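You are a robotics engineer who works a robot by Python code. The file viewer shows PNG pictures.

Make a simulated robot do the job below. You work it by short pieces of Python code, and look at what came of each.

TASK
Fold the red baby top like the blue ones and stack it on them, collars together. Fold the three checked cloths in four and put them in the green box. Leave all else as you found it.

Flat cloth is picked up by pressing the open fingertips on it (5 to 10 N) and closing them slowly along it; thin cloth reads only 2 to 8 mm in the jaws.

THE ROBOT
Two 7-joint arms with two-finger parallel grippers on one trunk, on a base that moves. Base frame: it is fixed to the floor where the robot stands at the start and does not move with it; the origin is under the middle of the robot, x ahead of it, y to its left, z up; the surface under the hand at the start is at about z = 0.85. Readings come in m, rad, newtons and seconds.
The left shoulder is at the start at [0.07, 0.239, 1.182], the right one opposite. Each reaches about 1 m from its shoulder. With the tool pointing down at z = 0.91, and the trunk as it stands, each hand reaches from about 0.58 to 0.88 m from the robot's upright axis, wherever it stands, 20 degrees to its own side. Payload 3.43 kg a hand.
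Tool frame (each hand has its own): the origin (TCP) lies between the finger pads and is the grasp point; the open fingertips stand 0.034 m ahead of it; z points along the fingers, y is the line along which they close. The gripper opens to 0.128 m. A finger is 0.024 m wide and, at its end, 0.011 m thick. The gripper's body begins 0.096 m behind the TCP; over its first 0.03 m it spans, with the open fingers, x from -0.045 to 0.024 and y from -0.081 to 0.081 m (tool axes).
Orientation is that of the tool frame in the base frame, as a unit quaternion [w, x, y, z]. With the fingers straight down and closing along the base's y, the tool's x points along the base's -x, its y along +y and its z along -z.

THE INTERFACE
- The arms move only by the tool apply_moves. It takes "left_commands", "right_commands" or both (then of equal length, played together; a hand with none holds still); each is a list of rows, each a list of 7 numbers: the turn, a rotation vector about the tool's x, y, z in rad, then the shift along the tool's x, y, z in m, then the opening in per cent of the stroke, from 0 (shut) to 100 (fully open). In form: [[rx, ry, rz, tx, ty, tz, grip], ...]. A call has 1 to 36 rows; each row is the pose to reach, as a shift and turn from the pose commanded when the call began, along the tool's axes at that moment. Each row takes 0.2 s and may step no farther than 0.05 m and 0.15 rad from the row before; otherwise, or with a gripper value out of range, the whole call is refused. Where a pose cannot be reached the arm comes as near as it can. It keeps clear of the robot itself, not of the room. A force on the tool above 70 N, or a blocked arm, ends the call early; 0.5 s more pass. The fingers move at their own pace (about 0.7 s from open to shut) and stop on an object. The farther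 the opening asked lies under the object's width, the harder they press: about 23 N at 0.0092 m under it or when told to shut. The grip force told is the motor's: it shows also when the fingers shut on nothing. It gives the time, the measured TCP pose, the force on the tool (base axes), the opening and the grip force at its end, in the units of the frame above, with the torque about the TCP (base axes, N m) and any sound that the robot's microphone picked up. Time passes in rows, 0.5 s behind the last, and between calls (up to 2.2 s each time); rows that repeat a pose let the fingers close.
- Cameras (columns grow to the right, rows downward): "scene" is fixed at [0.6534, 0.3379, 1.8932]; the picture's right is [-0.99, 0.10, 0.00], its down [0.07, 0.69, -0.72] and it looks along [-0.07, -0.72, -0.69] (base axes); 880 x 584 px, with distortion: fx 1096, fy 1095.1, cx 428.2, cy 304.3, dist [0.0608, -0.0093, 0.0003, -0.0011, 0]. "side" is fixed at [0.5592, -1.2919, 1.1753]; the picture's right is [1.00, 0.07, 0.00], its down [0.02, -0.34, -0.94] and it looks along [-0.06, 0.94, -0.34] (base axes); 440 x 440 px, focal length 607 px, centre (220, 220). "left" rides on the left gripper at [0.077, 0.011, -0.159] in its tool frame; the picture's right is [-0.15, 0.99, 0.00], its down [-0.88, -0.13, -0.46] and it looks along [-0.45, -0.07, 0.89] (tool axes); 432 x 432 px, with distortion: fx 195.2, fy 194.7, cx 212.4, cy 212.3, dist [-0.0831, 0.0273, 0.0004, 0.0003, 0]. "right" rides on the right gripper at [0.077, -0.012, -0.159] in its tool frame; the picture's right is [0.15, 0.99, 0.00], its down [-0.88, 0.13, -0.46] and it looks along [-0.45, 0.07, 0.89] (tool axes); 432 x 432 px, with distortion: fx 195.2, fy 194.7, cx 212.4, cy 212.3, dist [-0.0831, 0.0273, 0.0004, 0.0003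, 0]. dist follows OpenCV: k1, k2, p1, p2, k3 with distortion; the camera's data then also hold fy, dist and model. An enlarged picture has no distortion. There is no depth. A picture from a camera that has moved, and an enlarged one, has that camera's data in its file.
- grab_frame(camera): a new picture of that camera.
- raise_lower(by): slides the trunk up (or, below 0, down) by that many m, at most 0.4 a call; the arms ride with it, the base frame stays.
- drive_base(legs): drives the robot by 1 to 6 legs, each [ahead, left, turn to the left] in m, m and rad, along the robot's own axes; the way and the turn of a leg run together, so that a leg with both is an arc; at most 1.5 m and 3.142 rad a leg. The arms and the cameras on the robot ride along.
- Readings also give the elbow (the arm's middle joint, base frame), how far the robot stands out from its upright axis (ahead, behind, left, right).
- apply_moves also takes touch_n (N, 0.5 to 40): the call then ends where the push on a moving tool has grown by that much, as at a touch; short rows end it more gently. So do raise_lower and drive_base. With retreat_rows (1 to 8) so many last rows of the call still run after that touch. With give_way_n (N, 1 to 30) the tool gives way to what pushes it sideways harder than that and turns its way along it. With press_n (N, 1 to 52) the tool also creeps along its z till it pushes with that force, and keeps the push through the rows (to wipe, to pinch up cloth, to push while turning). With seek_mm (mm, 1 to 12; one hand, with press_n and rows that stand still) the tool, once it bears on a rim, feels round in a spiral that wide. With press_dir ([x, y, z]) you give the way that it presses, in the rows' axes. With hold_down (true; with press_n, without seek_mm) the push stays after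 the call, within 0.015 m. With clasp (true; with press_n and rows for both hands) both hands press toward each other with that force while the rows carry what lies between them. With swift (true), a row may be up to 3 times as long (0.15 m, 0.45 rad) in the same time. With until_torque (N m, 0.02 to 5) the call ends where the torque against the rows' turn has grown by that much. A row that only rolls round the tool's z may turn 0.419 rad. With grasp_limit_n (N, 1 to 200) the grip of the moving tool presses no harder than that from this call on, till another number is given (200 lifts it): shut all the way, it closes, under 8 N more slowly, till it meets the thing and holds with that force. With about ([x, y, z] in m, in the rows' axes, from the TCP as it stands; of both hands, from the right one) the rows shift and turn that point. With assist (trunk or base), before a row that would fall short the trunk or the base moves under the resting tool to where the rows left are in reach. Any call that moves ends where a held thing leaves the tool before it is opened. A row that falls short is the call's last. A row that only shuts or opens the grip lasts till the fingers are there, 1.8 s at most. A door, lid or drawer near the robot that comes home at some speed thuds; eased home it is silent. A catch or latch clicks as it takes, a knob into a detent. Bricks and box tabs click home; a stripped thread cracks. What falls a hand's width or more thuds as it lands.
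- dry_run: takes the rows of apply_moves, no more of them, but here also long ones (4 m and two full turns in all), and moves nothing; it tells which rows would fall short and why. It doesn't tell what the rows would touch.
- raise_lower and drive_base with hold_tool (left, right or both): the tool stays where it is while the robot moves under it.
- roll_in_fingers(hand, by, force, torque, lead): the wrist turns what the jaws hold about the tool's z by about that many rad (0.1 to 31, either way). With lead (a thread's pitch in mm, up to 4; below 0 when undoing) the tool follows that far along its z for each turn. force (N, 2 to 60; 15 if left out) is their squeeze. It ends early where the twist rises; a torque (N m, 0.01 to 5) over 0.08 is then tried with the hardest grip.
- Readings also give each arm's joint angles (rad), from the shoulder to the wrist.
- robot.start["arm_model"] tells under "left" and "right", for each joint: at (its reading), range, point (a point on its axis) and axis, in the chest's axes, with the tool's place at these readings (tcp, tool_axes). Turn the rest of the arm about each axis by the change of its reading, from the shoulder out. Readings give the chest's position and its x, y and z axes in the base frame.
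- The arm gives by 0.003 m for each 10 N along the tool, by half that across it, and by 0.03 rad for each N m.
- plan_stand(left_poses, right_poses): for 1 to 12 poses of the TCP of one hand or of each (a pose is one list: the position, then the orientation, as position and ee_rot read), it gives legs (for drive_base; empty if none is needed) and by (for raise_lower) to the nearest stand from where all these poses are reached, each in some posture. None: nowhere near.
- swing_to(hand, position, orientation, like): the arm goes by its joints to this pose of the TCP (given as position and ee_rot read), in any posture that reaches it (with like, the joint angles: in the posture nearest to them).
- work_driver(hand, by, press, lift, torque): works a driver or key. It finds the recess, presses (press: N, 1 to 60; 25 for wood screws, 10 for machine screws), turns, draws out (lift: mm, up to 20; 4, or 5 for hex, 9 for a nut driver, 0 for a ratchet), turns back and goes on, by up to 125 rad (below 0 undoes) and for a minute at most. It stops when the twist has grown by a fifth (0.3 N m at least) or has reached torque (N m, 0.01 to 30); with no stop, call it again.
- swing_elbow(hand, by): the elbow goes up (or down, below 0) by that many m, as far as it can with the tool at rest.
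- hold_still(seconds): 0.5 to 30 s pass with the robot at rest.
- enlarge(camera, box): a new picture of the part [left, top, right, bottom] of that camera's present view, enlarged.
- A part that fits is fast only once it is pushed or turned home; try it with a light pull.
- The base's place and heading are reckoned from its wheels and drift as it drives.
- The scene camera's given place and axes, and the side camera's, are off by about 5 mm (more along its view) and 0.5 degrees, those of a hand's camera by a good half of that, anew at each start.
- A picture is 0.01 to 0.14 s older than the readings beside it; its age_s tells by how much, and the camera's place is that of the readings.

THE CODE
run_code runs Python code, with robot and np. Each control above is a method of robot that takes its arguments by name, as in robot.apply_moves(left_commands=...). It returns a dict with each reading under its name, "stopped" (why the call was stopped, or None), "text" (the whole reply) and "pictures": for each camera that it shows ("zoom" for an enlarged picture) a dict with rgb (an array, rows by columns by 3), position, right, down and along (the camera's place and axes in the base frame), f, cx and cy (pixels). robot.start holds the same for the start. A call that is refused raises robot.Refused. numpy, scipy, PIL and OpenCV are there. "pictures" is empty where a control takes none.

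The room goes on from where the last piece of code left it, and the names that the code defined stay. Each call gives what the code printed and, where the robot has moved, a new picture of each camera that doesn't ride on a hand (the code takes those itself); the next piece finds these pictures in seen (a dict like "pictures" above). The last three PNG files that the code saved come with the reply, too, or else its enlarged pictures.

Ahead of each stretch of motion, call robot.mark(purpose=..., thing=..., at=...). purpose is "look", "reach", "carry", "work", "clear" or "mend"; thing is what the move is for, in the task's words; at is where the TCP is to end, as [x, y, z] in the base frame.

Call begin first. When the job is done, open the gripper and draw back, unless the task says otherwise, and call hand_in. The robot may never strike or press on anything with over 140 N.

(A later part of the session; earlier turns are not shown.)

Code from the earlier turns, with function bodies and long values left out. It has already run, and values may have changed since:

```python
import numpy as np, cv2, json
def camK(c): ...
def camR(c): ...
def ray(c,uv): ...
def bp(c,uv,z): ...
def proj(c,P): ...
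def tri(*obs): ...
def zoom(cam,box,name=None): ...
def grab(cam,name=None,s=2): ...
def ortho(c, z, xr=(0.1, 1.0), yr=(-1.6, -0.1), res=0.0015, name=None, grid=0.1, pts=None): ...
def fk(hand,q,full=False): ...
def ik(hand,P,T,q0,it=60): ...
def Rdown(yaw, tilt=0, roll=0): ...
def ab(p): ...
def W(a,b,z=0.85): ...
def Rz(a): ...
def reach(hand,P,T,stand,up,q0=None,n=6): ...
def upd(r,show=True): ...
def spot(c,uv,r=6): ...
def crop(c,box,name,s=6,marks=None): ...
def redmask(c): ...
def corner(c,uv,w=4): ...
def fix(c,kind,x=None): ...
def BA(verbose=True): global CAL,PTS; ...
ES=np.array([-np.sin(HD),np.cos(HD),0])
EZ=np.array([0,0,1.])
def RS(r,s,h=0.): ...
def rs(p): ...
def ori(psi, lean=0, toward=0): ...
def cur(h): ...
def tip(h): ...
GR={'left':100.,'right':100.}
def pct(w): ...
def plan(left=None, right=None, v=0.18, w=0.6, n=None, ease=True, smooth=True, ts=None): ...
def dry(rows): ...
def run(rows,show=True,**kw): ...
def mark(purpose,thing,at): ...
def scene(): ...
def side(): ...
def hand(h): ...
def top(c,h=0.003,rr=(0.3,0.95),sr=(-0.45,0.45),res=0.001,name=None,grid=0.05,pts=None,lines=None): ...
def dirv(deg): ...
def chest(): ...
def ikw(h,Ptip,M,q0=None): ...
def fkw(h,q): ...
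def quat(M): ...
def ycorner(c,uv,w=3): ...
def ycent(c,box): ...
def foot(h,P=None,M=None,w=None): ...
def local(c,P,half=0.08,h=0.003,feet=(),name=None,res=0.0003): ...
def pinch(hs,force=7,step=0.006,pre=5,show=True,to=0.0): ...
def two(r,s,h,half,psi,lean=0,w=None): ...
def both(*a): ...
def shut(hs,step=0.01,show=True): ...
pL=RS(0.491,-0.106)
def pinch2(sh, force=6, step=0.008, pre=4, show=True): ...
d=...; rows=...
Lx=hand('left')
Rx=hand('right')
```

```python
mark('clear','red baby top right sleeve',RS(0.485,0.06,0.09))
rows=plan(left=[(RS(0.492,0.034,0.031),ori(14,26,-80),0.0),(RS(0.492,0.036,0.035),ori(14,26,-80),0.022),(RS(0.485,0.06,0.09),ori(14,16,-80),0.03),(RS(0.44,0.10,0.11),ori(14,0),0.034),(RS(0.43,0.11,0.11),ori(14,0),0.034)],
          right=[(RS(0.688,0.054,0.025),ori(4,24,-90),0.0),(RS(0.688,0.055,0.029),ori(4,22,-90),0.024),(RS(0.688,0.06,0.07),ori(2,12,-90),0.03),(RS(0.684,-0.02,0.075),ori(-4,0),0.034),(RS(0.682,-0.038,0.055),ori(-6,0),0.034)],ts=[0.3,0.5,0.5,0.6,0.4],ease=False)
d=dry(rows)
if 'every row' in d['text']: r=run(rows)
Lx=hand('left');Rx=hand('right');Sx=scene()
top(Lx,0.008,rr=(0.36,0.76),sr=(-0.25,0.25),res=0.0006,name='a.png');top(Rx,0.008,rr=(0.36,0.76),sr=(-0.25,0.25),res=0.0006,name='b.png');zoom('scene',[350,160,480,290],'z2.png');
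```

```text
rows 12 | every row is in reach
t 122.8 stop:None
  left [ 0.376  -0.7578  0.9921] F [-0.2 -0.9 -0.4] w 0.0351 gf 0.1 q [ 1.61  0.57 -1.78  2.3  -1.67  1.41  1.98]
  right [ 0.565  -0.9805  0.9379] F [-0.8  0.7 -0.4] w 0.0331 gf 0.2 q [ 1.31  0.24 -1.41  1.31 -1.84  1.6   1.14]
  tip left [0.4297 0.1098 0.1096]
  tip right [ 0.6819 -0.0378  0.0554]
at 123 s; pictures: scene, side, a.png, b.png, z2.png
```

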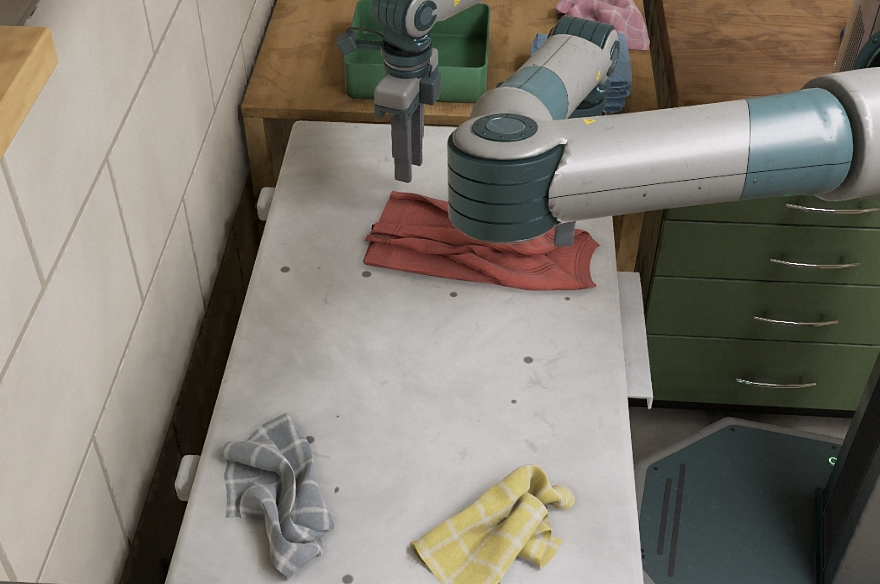

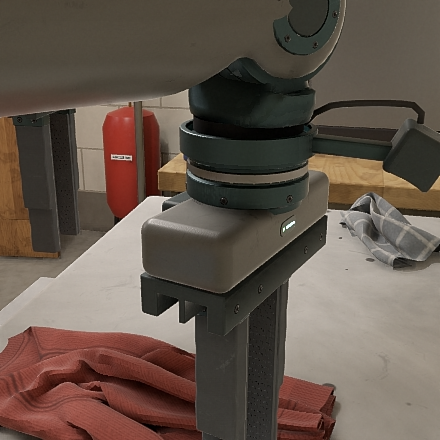

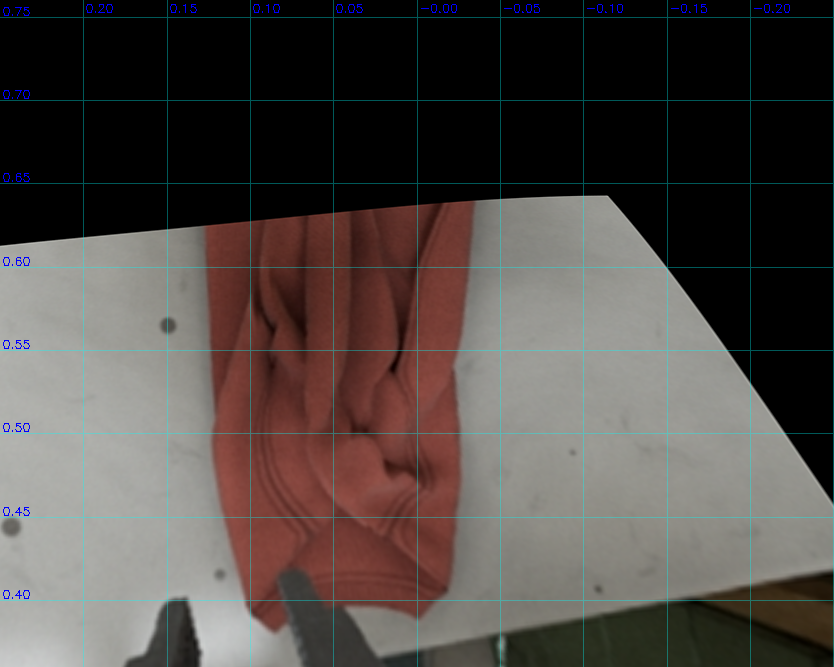

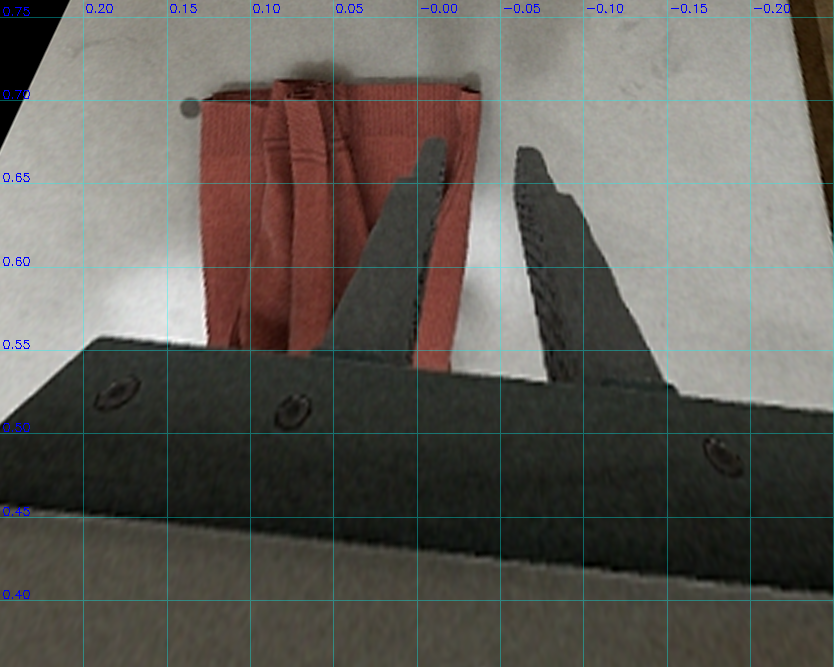

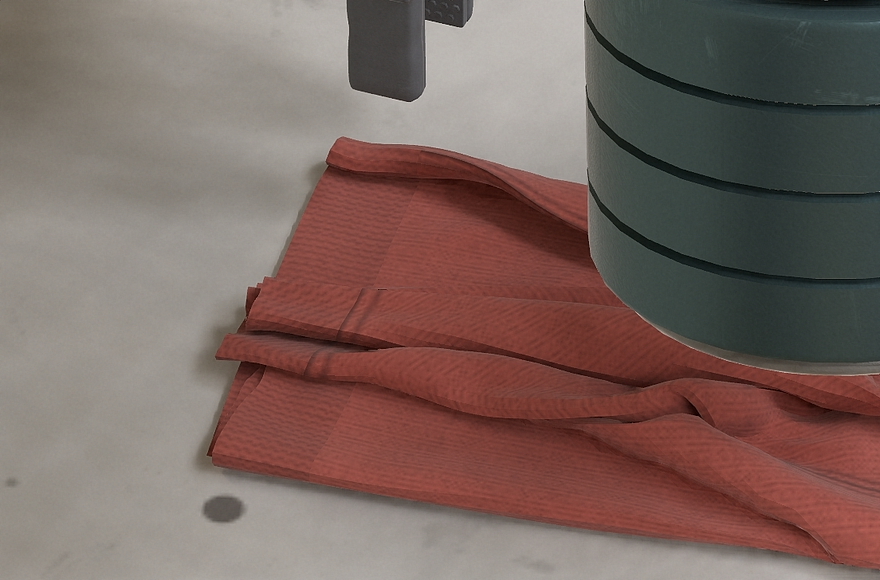

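```python
pN=RS(0.413,0.043)
mark('work','red baby top right side',RS(0.675,0.0,0.012))
rows=plan(left=[(RS(0.42,0.09,0.09),ori(-15),0.034),(RS(0.415,0.07,0.07),ori(-45)),(RS(0.413,0.05,0.05),ori(-70)),(pN+0.04*EZ,ori(-88),0.034)],
          right=[(RS(0.675,-0.034,0.012),ori(-5),0.034),(RS(0.675,0.002,0.012),),(RS(0.672,-0.01,0.06),),(RS(0.64,-0.16,0.09),ori(0,10,90),0.05)],ts=[0.8,0.8,0.6,0.9])
d=dry(rows)
if 'every row' in d['text']: r=run(rows)
Lx=hand('left');Rx=hand('right');Sx=scene()
local(Lx,pN,feet=foot('left',pN),h=0.005,name='a.png');top(Rx,0.008,rr=(0.36,0.76),sr=(-0.25,0.25),res=0.0006,name='b.png');grab('left','l.png');
```

```text
rows 17 | every row is in reach
t 127.6 stop:None
  left [ 0.3384 -0.8153  0.9223] F [ 0.1 -0.9 -0.4] w 0.0351 gf 0.1 q [ 1.57  0.35 -1.94  2.22 -1.8   1.28  0.37]
  right [ 0.4828 -1.088   0.972 ] F [-0.4  0.9 -0.2] w 0.0499 gf 0.1 q [ 1.26  0.63 -1.29  1.65 -1.71  1.54  0.98]
  tip left [0.4133 0.0431 0.0398]
  tip right [ 0.6399 -0.1604  0.09  ]
at 128 s; pictures: scene, side, a.png, b.png, l.png
```

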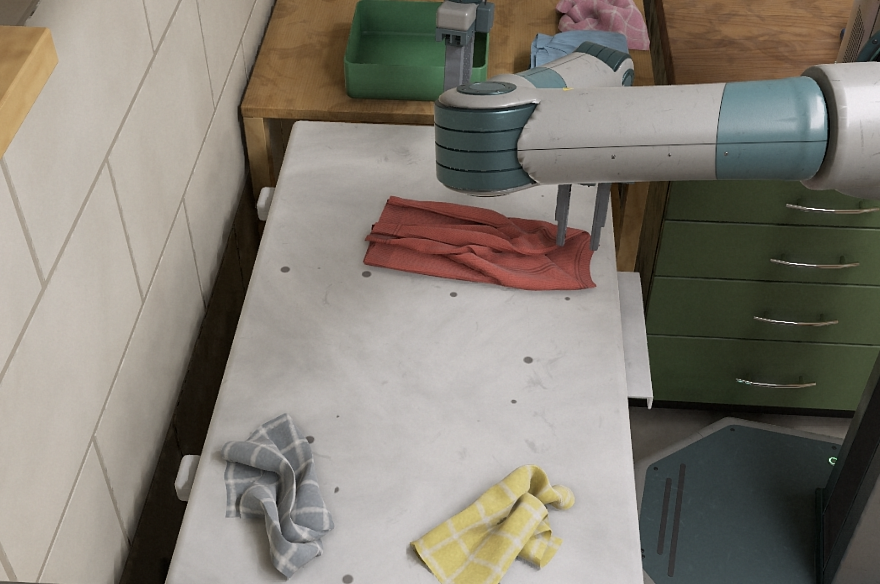

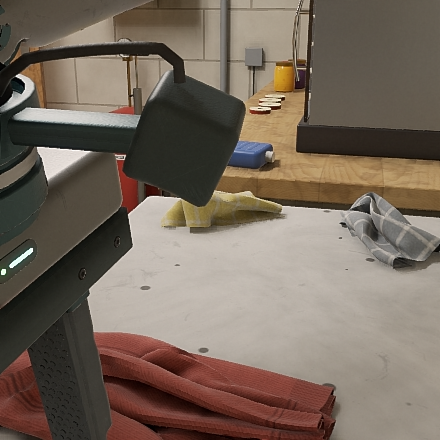

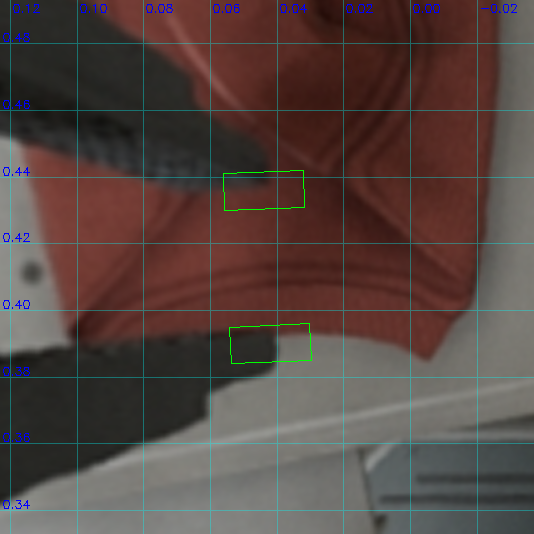

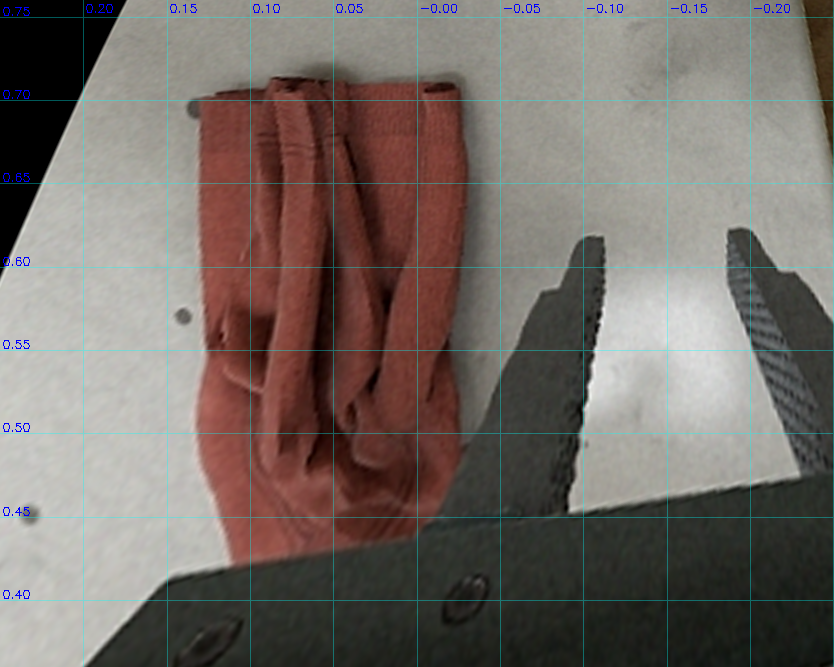

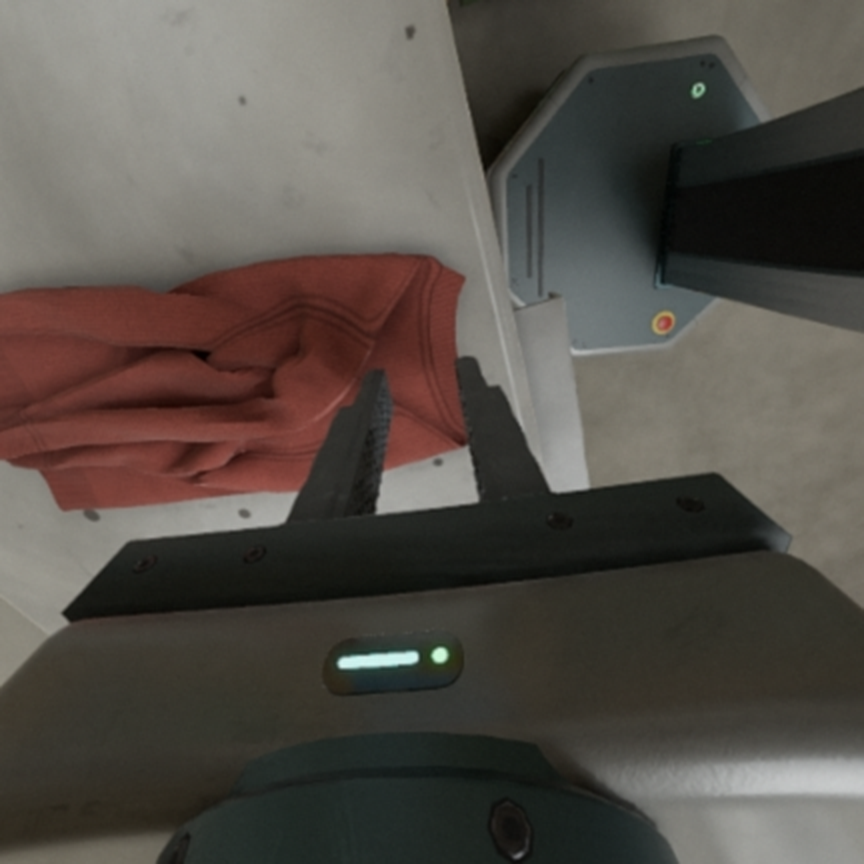

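```python
pN=RS(0.4145,0.045)
mark('reach','red baby top collar',pN)
run(plan(left=[(pN+0.009*EZ,ori(-90,3.5,0),0.034)],n=4),show=False)
r=pinch2({'left':np.zeros(3)})
zoom('left',[150,130,280,260],'z1.png');zoom('scene',[530,220,620,300],'z3.png');
```

```text
t 131.8 stop:None
  left [ 0.3384 -0.8139  0.8864] F [-0.6 -0.6  6. ] w 0.0023 gf 23.0 q [ 1.51  0.34 -1.99  2.22 -1.96  1.28  0.39]
  right [ 0.4826 -1.088   0.9721] F [-0.3  0.8 -0.1] w 0.0499 gf 0.0 q [ 1.26  0.63 -1.29  1.65 -1.71  1.54  0.98]
  tip left [0.4147 0.0444 0.004 ]
at 132 s; pictures: scene, side, z1.png, z3.png
```

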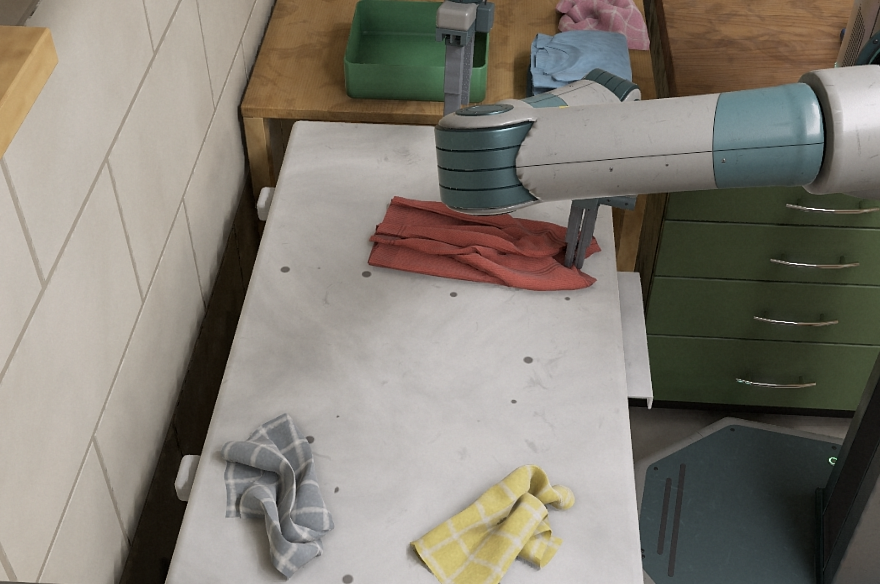

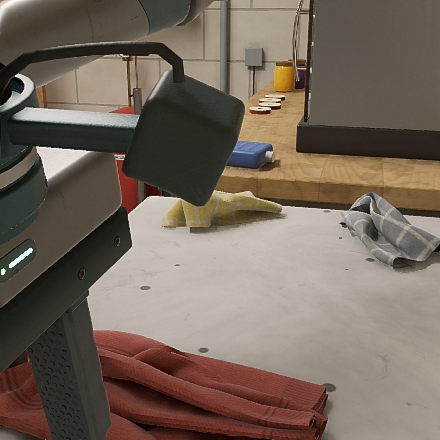

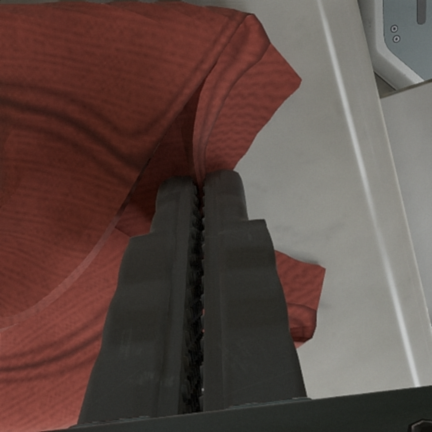

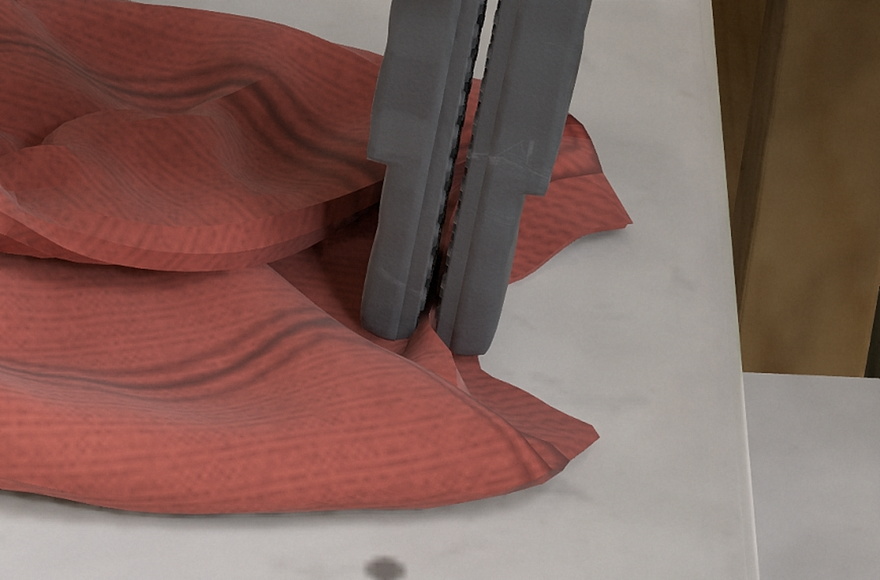

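```python
rows=plan(left=[(RS(0.43,0.045,0.05),ori(-90,2,0)),(RS(0.49,0.047,0.118),ori(-90,0)),(RS(0.56,0.05,0.135),ori(-90,8,180)),(RS(0.615,0.052,0.11),ori(-90,14,180))],v=0.1)
d=dry(rows)
if 'every row' in d['text']:
    mark('work','red baby top',RS(0.615,0.052,0.11)); r=run(rows)
grab('right','r.png');grab('left','l.png');zoom('scene',[350,150,600,320],'z3.png');
```

```text
rows 16 | every row is in reach
t 135.5 stop:None
  left [ 0.5386 -0.8758  0.9898] F [-0.6 -0.9  0.1] w 0.0023 gf 22.7 q [ 1.61  0.29 -1.79  1.38 -1.28  1.48 -0.52]
  right [ 0.4828 -1.0881  0.972 ] F [ 0.4  0.4 -0.4] w 0.0499 gf 0.1 q [ 1.26  0.63 -1.29  1.65 -1.71  1.54  0.98]
  tip left [0.6142 0.0524 0.1083]
at 136 s; pictures: scene, side, r.png, l.png, z3.png
```

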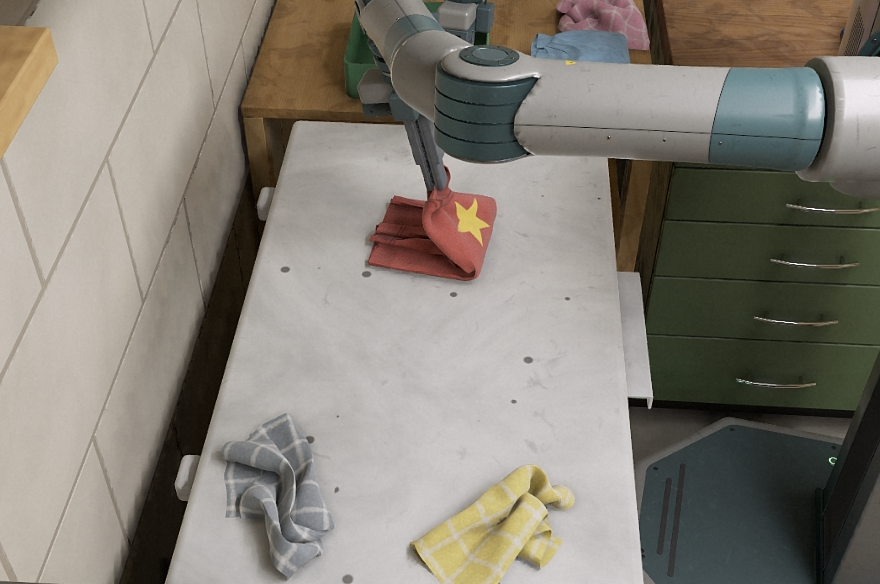

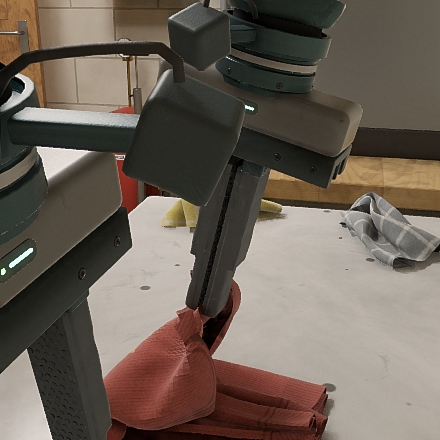

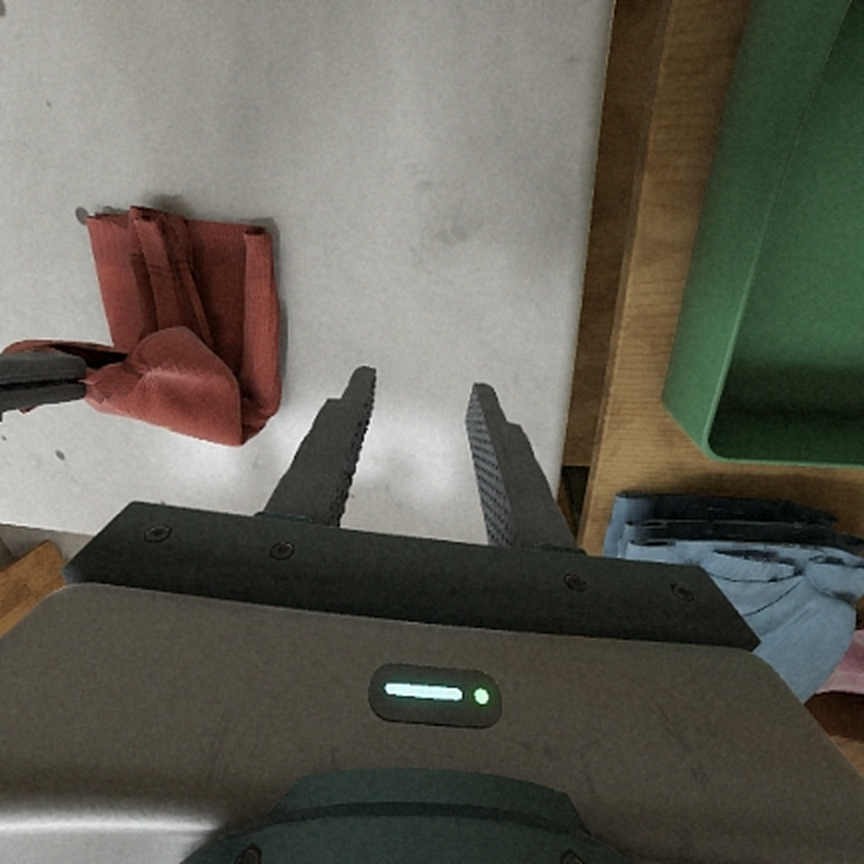

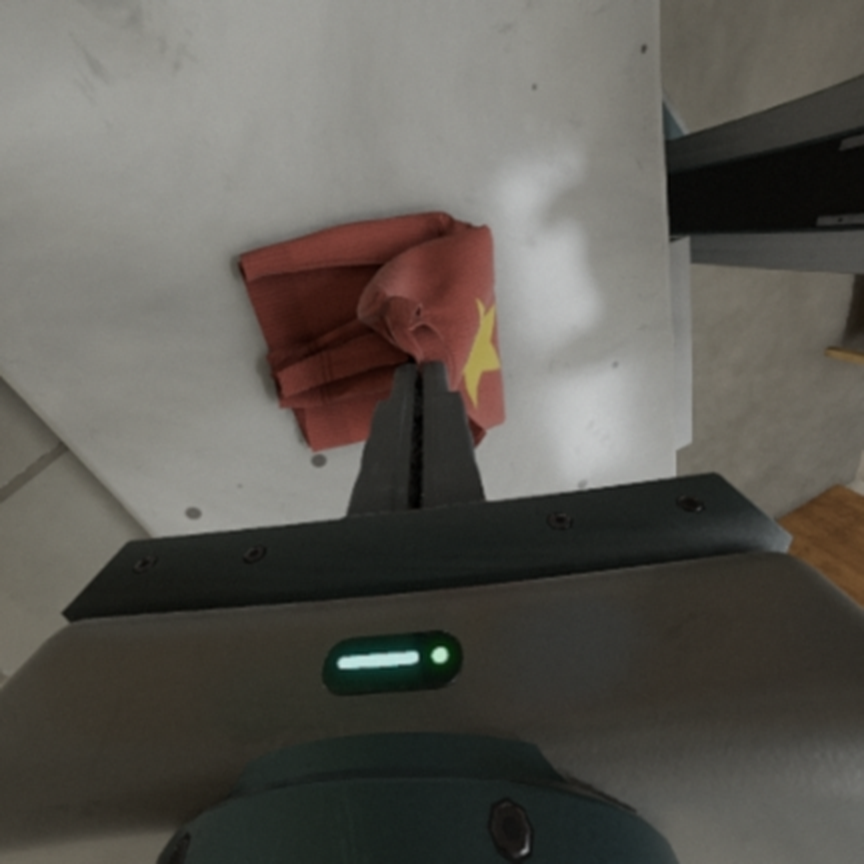

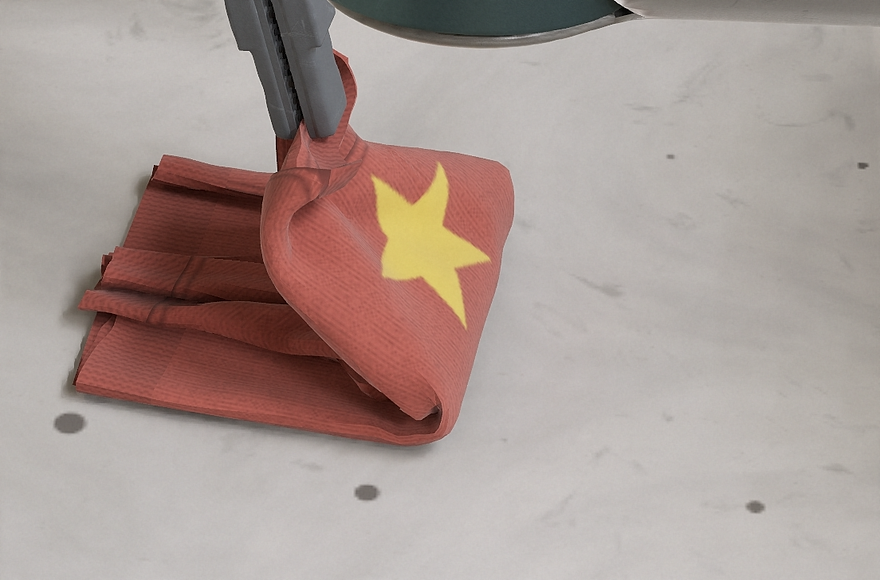

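```python
rows=plan(left=[(RS(0.66,0.054,0.078),ori(-90,20,180)),(RS(0.682,0.055,0.04),ori(-90,24,180))],v=0.08)
d=dry(rows)
if 'every row' in d['text']:
    mark('work','red baby top',RS(0.682,0.055,0.04)); r=run(rows)
Lx=hand('left');Rx=hand('right');Sx=scene()
zoom('right',[10,80,170,240],'z1.png');top(Sx,0.008,rr=(0.42,0.76),sr=(-0.15,0.25),res=0.0005,name='c.png');zoom('scene',[340,170,520,290],'z3.png');
```

```text
rows 8 | every row is in reach
t 137.8 stop:None
  left [ 0.6102 -0.8995  0.9189] F [-0.3 -0.7  0.5] w 0.0023 gf 23.1 q [ 1.44 -0.01 -1.8   0.55 -1.23  1.69 -1.03]
  right [ 0.4827 -1.0881  0.972 ] F [ 0.4  0.4 -0.4] w 0.0499 gf 0.0 q [ 1.26  0.63 -1.29  1.65 -1.71  1.54  0.98]
  tip left [0.6838 0.0537 0.0393]
at 138 s; pictures: scene, side, z1.png, c.png, z3.png
```

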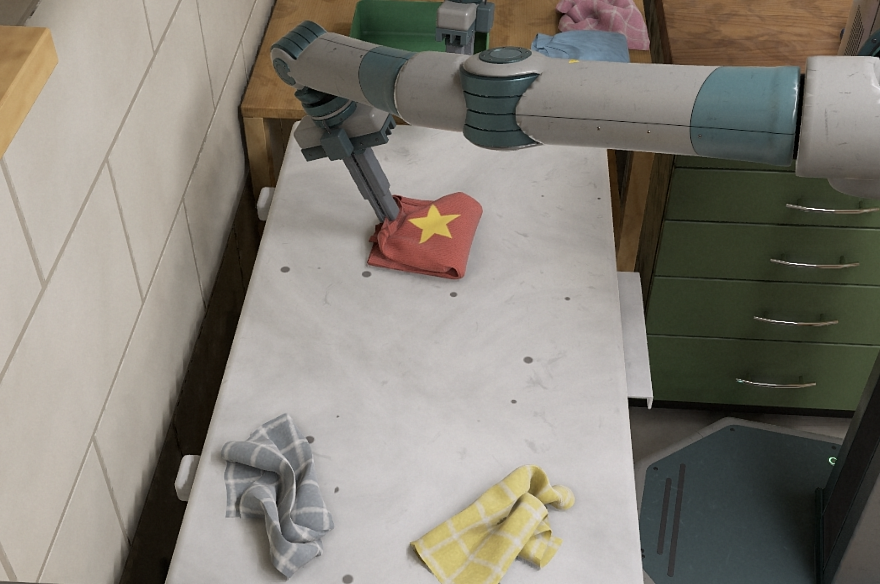

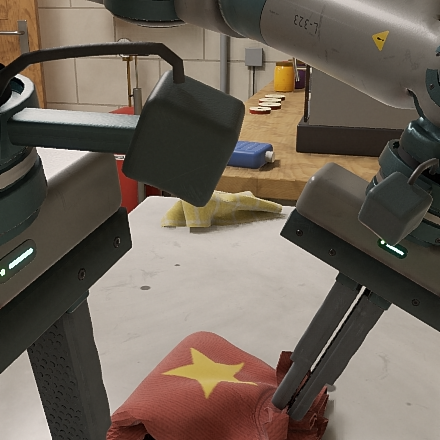

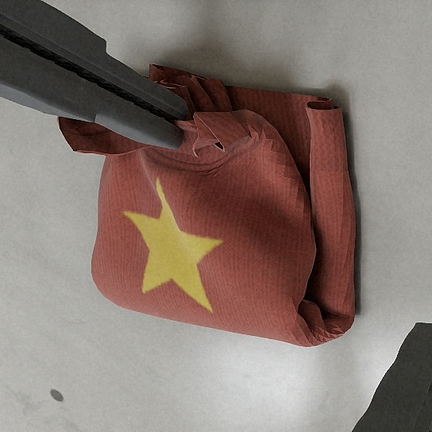

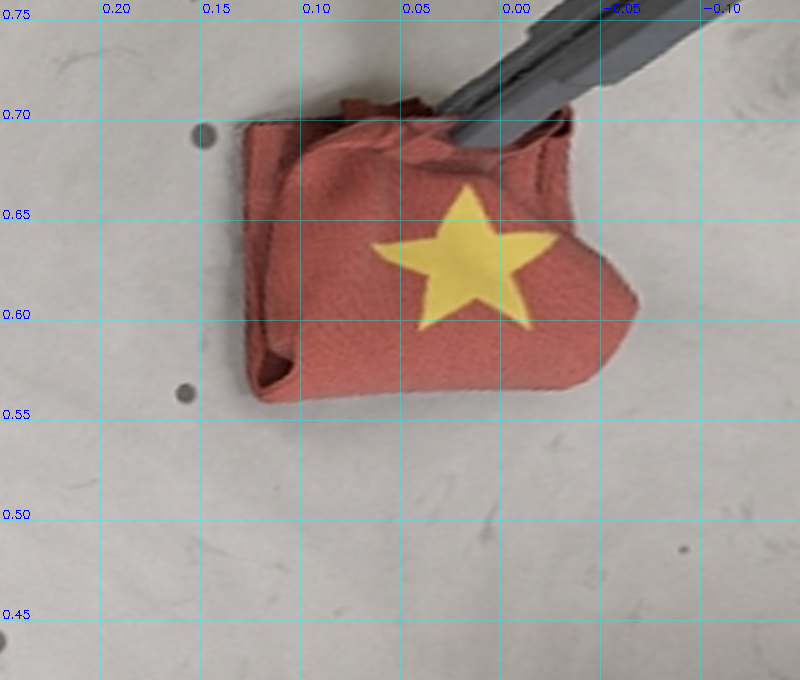

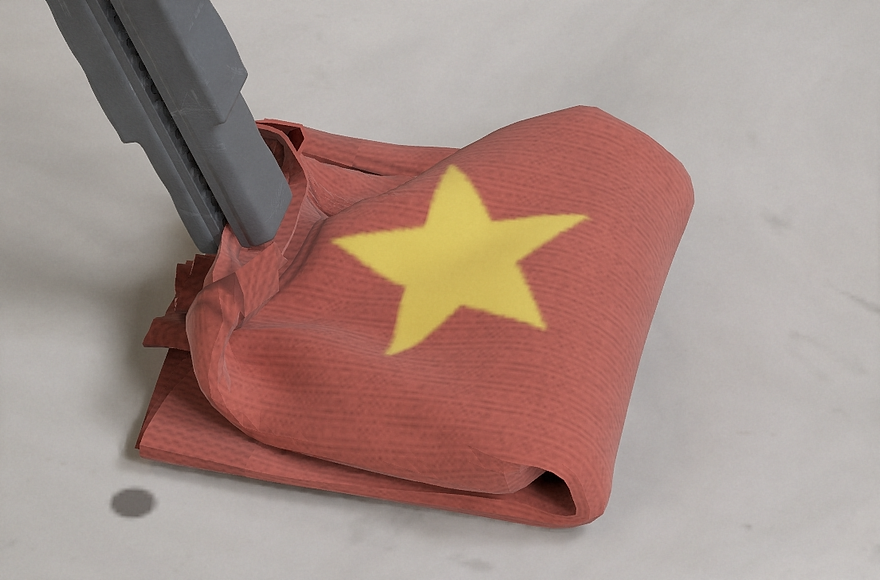

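```python
mark('clear','red baby top',RS(0.67,0.14,0.11))
rows=plan(left=[(RS(0.671,0.056,0.036),ori(-90,24,180),0.0),(RS(0.672,0.056,0.038),ori(-90,14,180),0.026),(RS(0.70,0.056,0.042),ori(-90,4,180),0.03),(RS(0.705,0.08,0.085),ori(-75,0),0.04),(RS(0.65,0.19,0.10),ori(-30,10,-90),0.05)],ts=[0.4,0.5,0.5,0.5,1.2],ease=False)
d=dry(rows)
if 'every row' in d['text']: r=run(rows)
Lx=hand('left');Rx=hand('right');Sx=scene();Dx=side()
zr=fix(zoom('right',[10,80,170,240],'z1.png'),'right');grab('left','l.png');zd=fix(zoom('side',[90,290,370,440],'z3.png'),'side');
```

```text
rows 16 | every row is in reach
t 141.6 stop:None
  left [ 0.6111 -0.7484  0.9822] F [-0.4 -0.8  0.3] w 0.0495 gf 0.0 q [ 1.66  0.67 -1.87  1.62 -1.41  1.18  0.37]
  right [ 0.4831 -1.0882  0.9719] F [-0.9  1.  -0.5] w 0.0499 gf 0.0 q [ 1.26  0.63 -1.29  1.65 -1.71  1.54  0.98]
  tip left [0.6484 0.1908 0.1002]
at 142 s; pictures: scene, side, z1.png, l.png, z3.png
```

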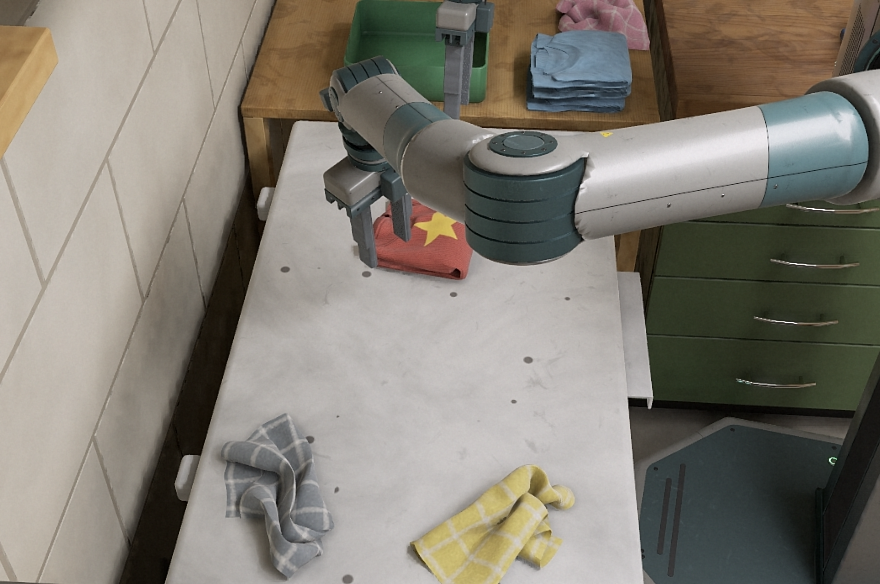

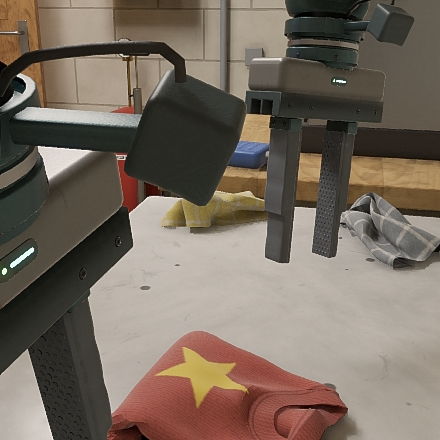

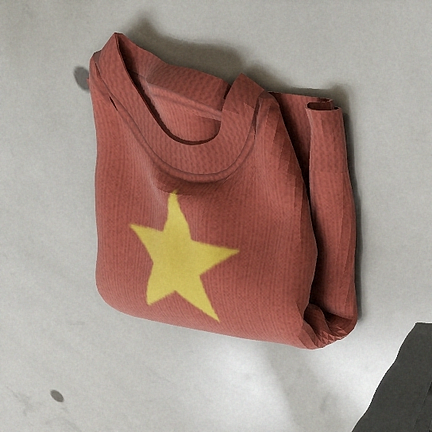

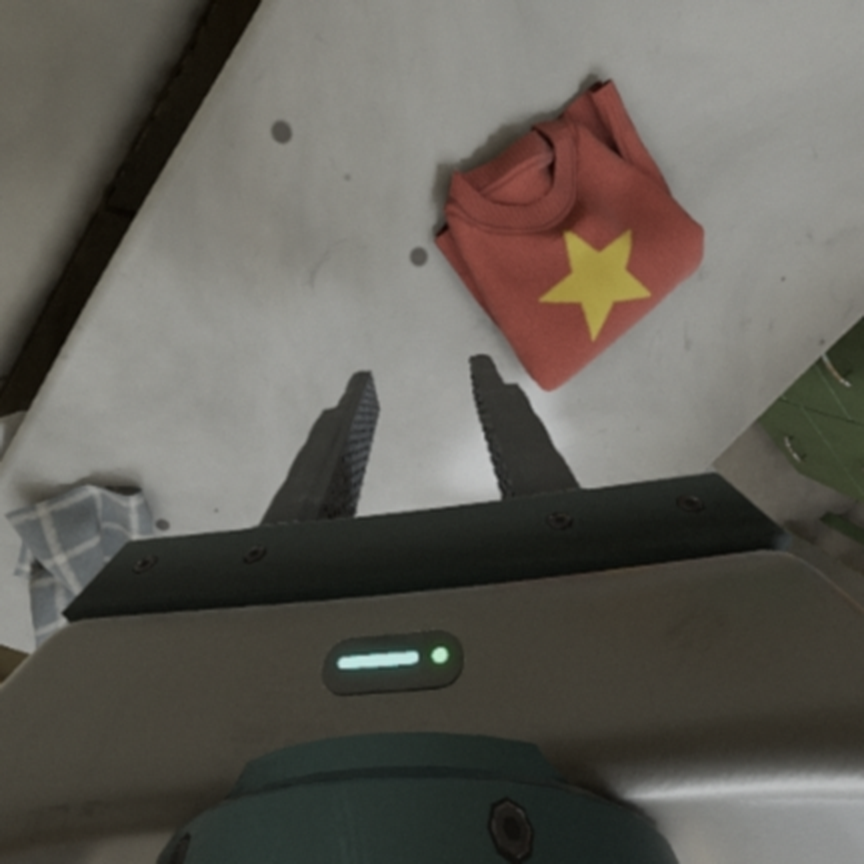

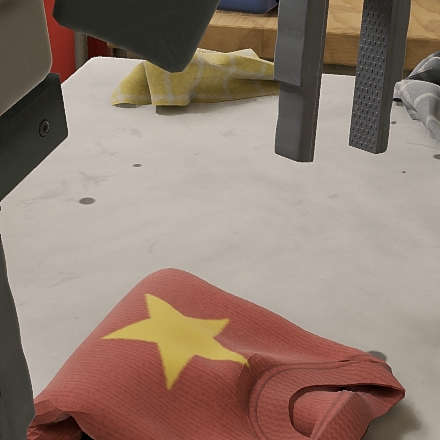

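```python
P=[('star collar',(564,231),(175,191),(248,366)),('star L',(538,301),(129,224),(228,319)),('star Lh',(593,341),(147,306),(146,293)),('star Rh',(651,295),(219,322),(102,338)),('star R',(631,229),(239,251),(169,390)),('tipL',(454,171),(116,33),(405,392)),('neck',(518,204),(190,146),(290,412))]
for n,l,r_,d_ in P:
    X,e=tri((Lx,np.array(l)/2),(zr,r_),(zd,d_));print(n,rs(X),e)
top(Lx,0.01,rr=(0.48,0.78),sr=(-0.1,0.2),res=0.0005,name='a.png');top(Rx,0.01,rr=(0.48,0.78),sr=(-0.1,0.2),res=0.0005,name='b.png');zoom('scene',[340,190,490,290],'z3.png');
for n in ('b1','b2','b3','b4','b7'): print(n,rs(PTS[n]))
```

```text
star collar [0.6482 0.0576 0.035 ] [0.0013, 0.0005, 0.0008]
star L [0.6216 0.0959 0.0321] [0.0009, 0.0003, 0.0011]
star Lh [0.5773 0.0828 0.0448] [0.0008, 0.0009, 0.0002]
star Rh [0.5782 0.0331 0.047 ] [0.0007, 0.0009, 0.0005]
star R [0.622  0.0201 0.0386] [0.0005, 0.0006, 0.0003]
tipL [0.7208 0.0905 0.0194] [0.0013, 0.0005, 0.0014]
neck [0.6724 0.0636 0.0112] [0.0071, 0.0035, 0.0042]
b1 [ 0.546  -0.3173  0.0529]
b2 [ 0.5377 -0.355   0.0592]
b3 [ 0.5538 -0.4365  0.0568]
b4 [ 0.5716 -0.4832  0.0543]
b7 [ 0.5528 -0.3203  0.0028]
at 142 s; pictures: a.png, b.png, z3.png
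```

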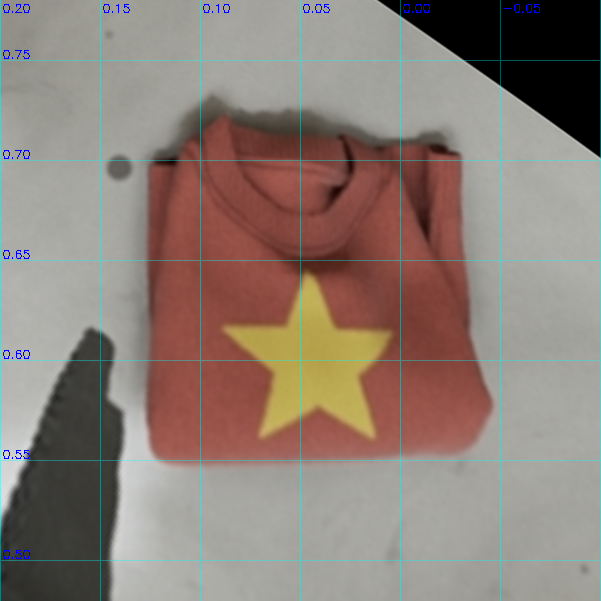

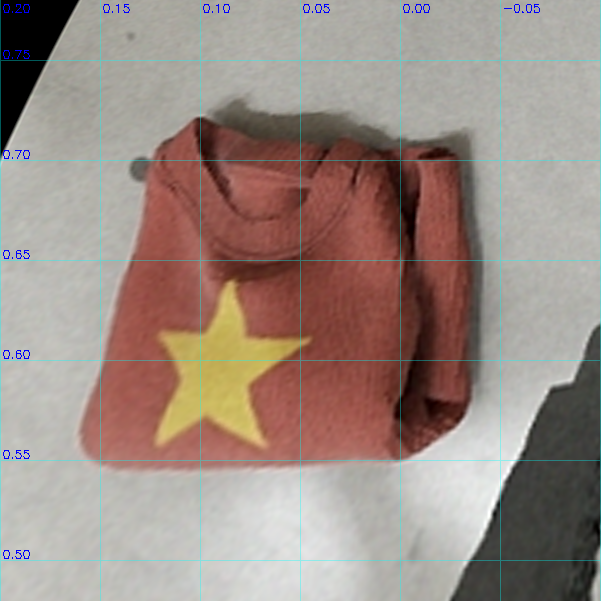

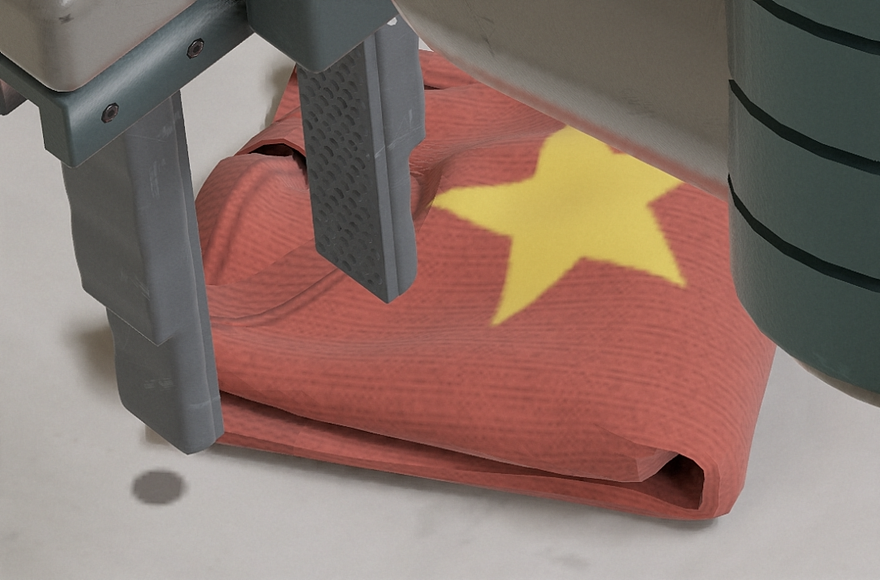

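```python
pF=RS(0.587,0.05,0.029);MF=ori(90,40,0);ax=MF[:,2]
rows=plan(right=[(RS(0.56,-0.07,0.10),ori(45,22,15),0.062),(pF-0.06*ax,MF),(pF,MF)],v=0.13)
d=dry(rows)
# also test the way on to the stack
print(ikw('right',RS(0.43,-0.42,0.09),ori(100,40,10)),ikw('right',RS(0.56,-0.39,0.21),ori(100,40,10)))
if 'every row' in d['text']:
    mark('reach','red baby top',pF); r=run(rows)
zoom('left',[240,60,400,220],'z1.png');zoom('right',[130,100,300,270],'z2.png');zoom('side',[40,260,360,440],'z3.png');
```

```text
rows 19 | every row is in reach
(array([ 1.0789,  1.717 , -1.6801,  2.4933, -2.7007,  0.7061, -0.4588]), np.float64(0.00457337843791701)) (array([ 1.388 ,  1.4587, -1.4173,  2.3472, -2.1096,  1.0565, -0.7193]), np.float64(5.359107470999109e-05))
t 145.9 stop:None
  left [ 0.6117 -0.7471  0.9822] F [ 0.4 -0.7  0.4] w 0.0495 gf 0.0 q [ 1.66  0.67 -1.87  1.62 -1.4   1.18  0.37]
  right [ 0.4841 -0.8582  0.9035] F [ 2.3  0.7 -0.9] w 0.0632 gf 0.0 q [ 1.37  0.13 -1.91  1.96 -2.56  1.59  0.42]
  tip right [0.5868 0.0509 0.0289]
at 146 s; pictures: scene, side, z1.png, z2.png, z3.png
```

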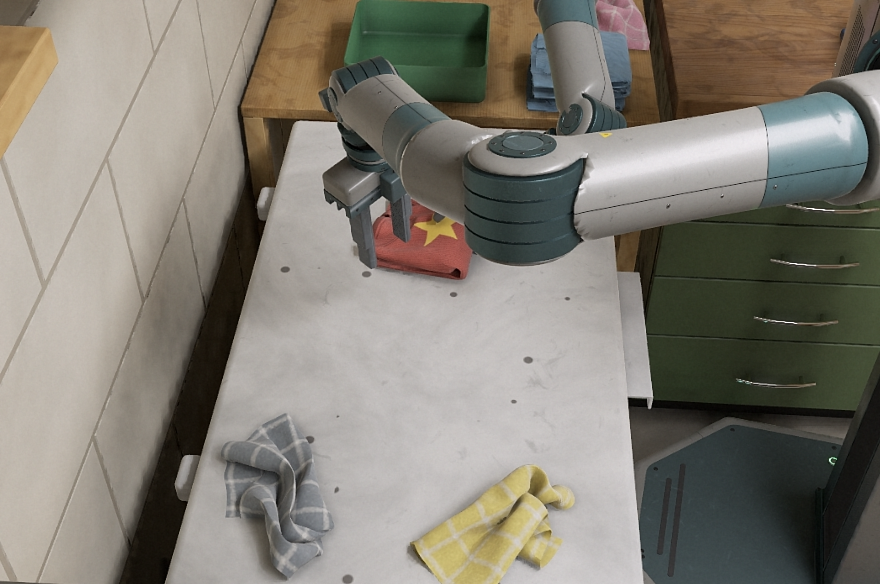

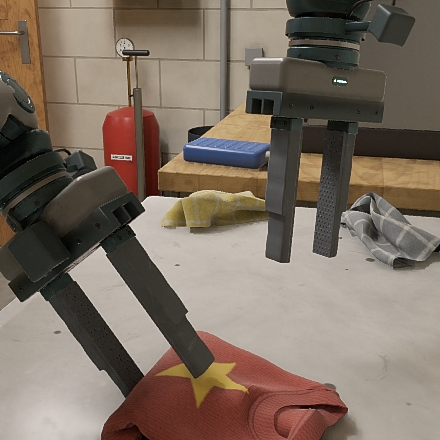

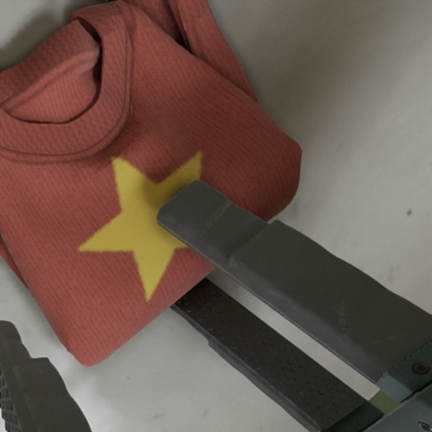

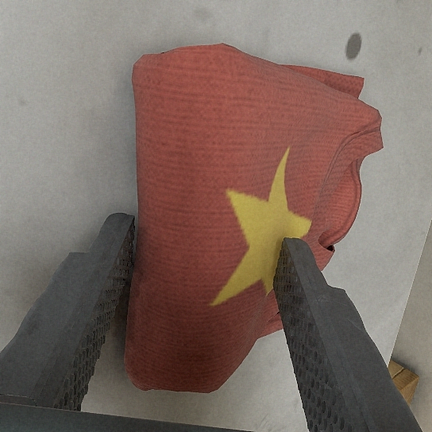

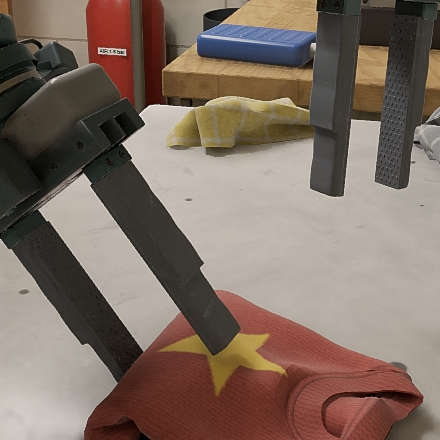

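```python
mark('carry','red baby top',RS(0.589,0.05,0.023))
rows=plan(right=[(RS(0.588,0.05,0.026),MF,0.042),(RS(0.589,0.05,0.023),MF,0.022),(RS(0.589,0.05,0.023),MF,0.0)],ts=[0.6,0.6,0.4],n=8,ease=False)
r=run(rows)
zoom('right',[130,100,300,270],'z2.png');zoom('side',[40,260,360,440],'z3.png');zoom('scene',[700,0,880,120],'z1.png')
Sx=scene()
for uv in [(835,62),(853,0),(879,64)]: print(rs(bp(Sx,uv,0.85)))
```

```text
t 148.9 stop:None
  left [ 0.6118 -0.747   0.9822] F [ 0.4 -0.9  0.2] w 0.0495 gf 0.0 q [ 1.66  0.67 -1.87  1.62 -1.4   1.18  0.37]
  right [ 0.4861 -0.8599  0.8984] F [ 0.9  1.1 -0.5] w 0.0129 gf 23.0 q [ 1.36  0.13 -1.92  1.95 -2.57  1.58  0.42]
  tip right [0.5893 0.0501 0.0239]
[ 0.0572 -0.6082  0.0015]
[ 0.0258 -0.8456  0.0015]
[-0.0167 -0.6198  0.0015]
at 149 s; pictures: scene, side, z2.png, z3.png, z1.png
```

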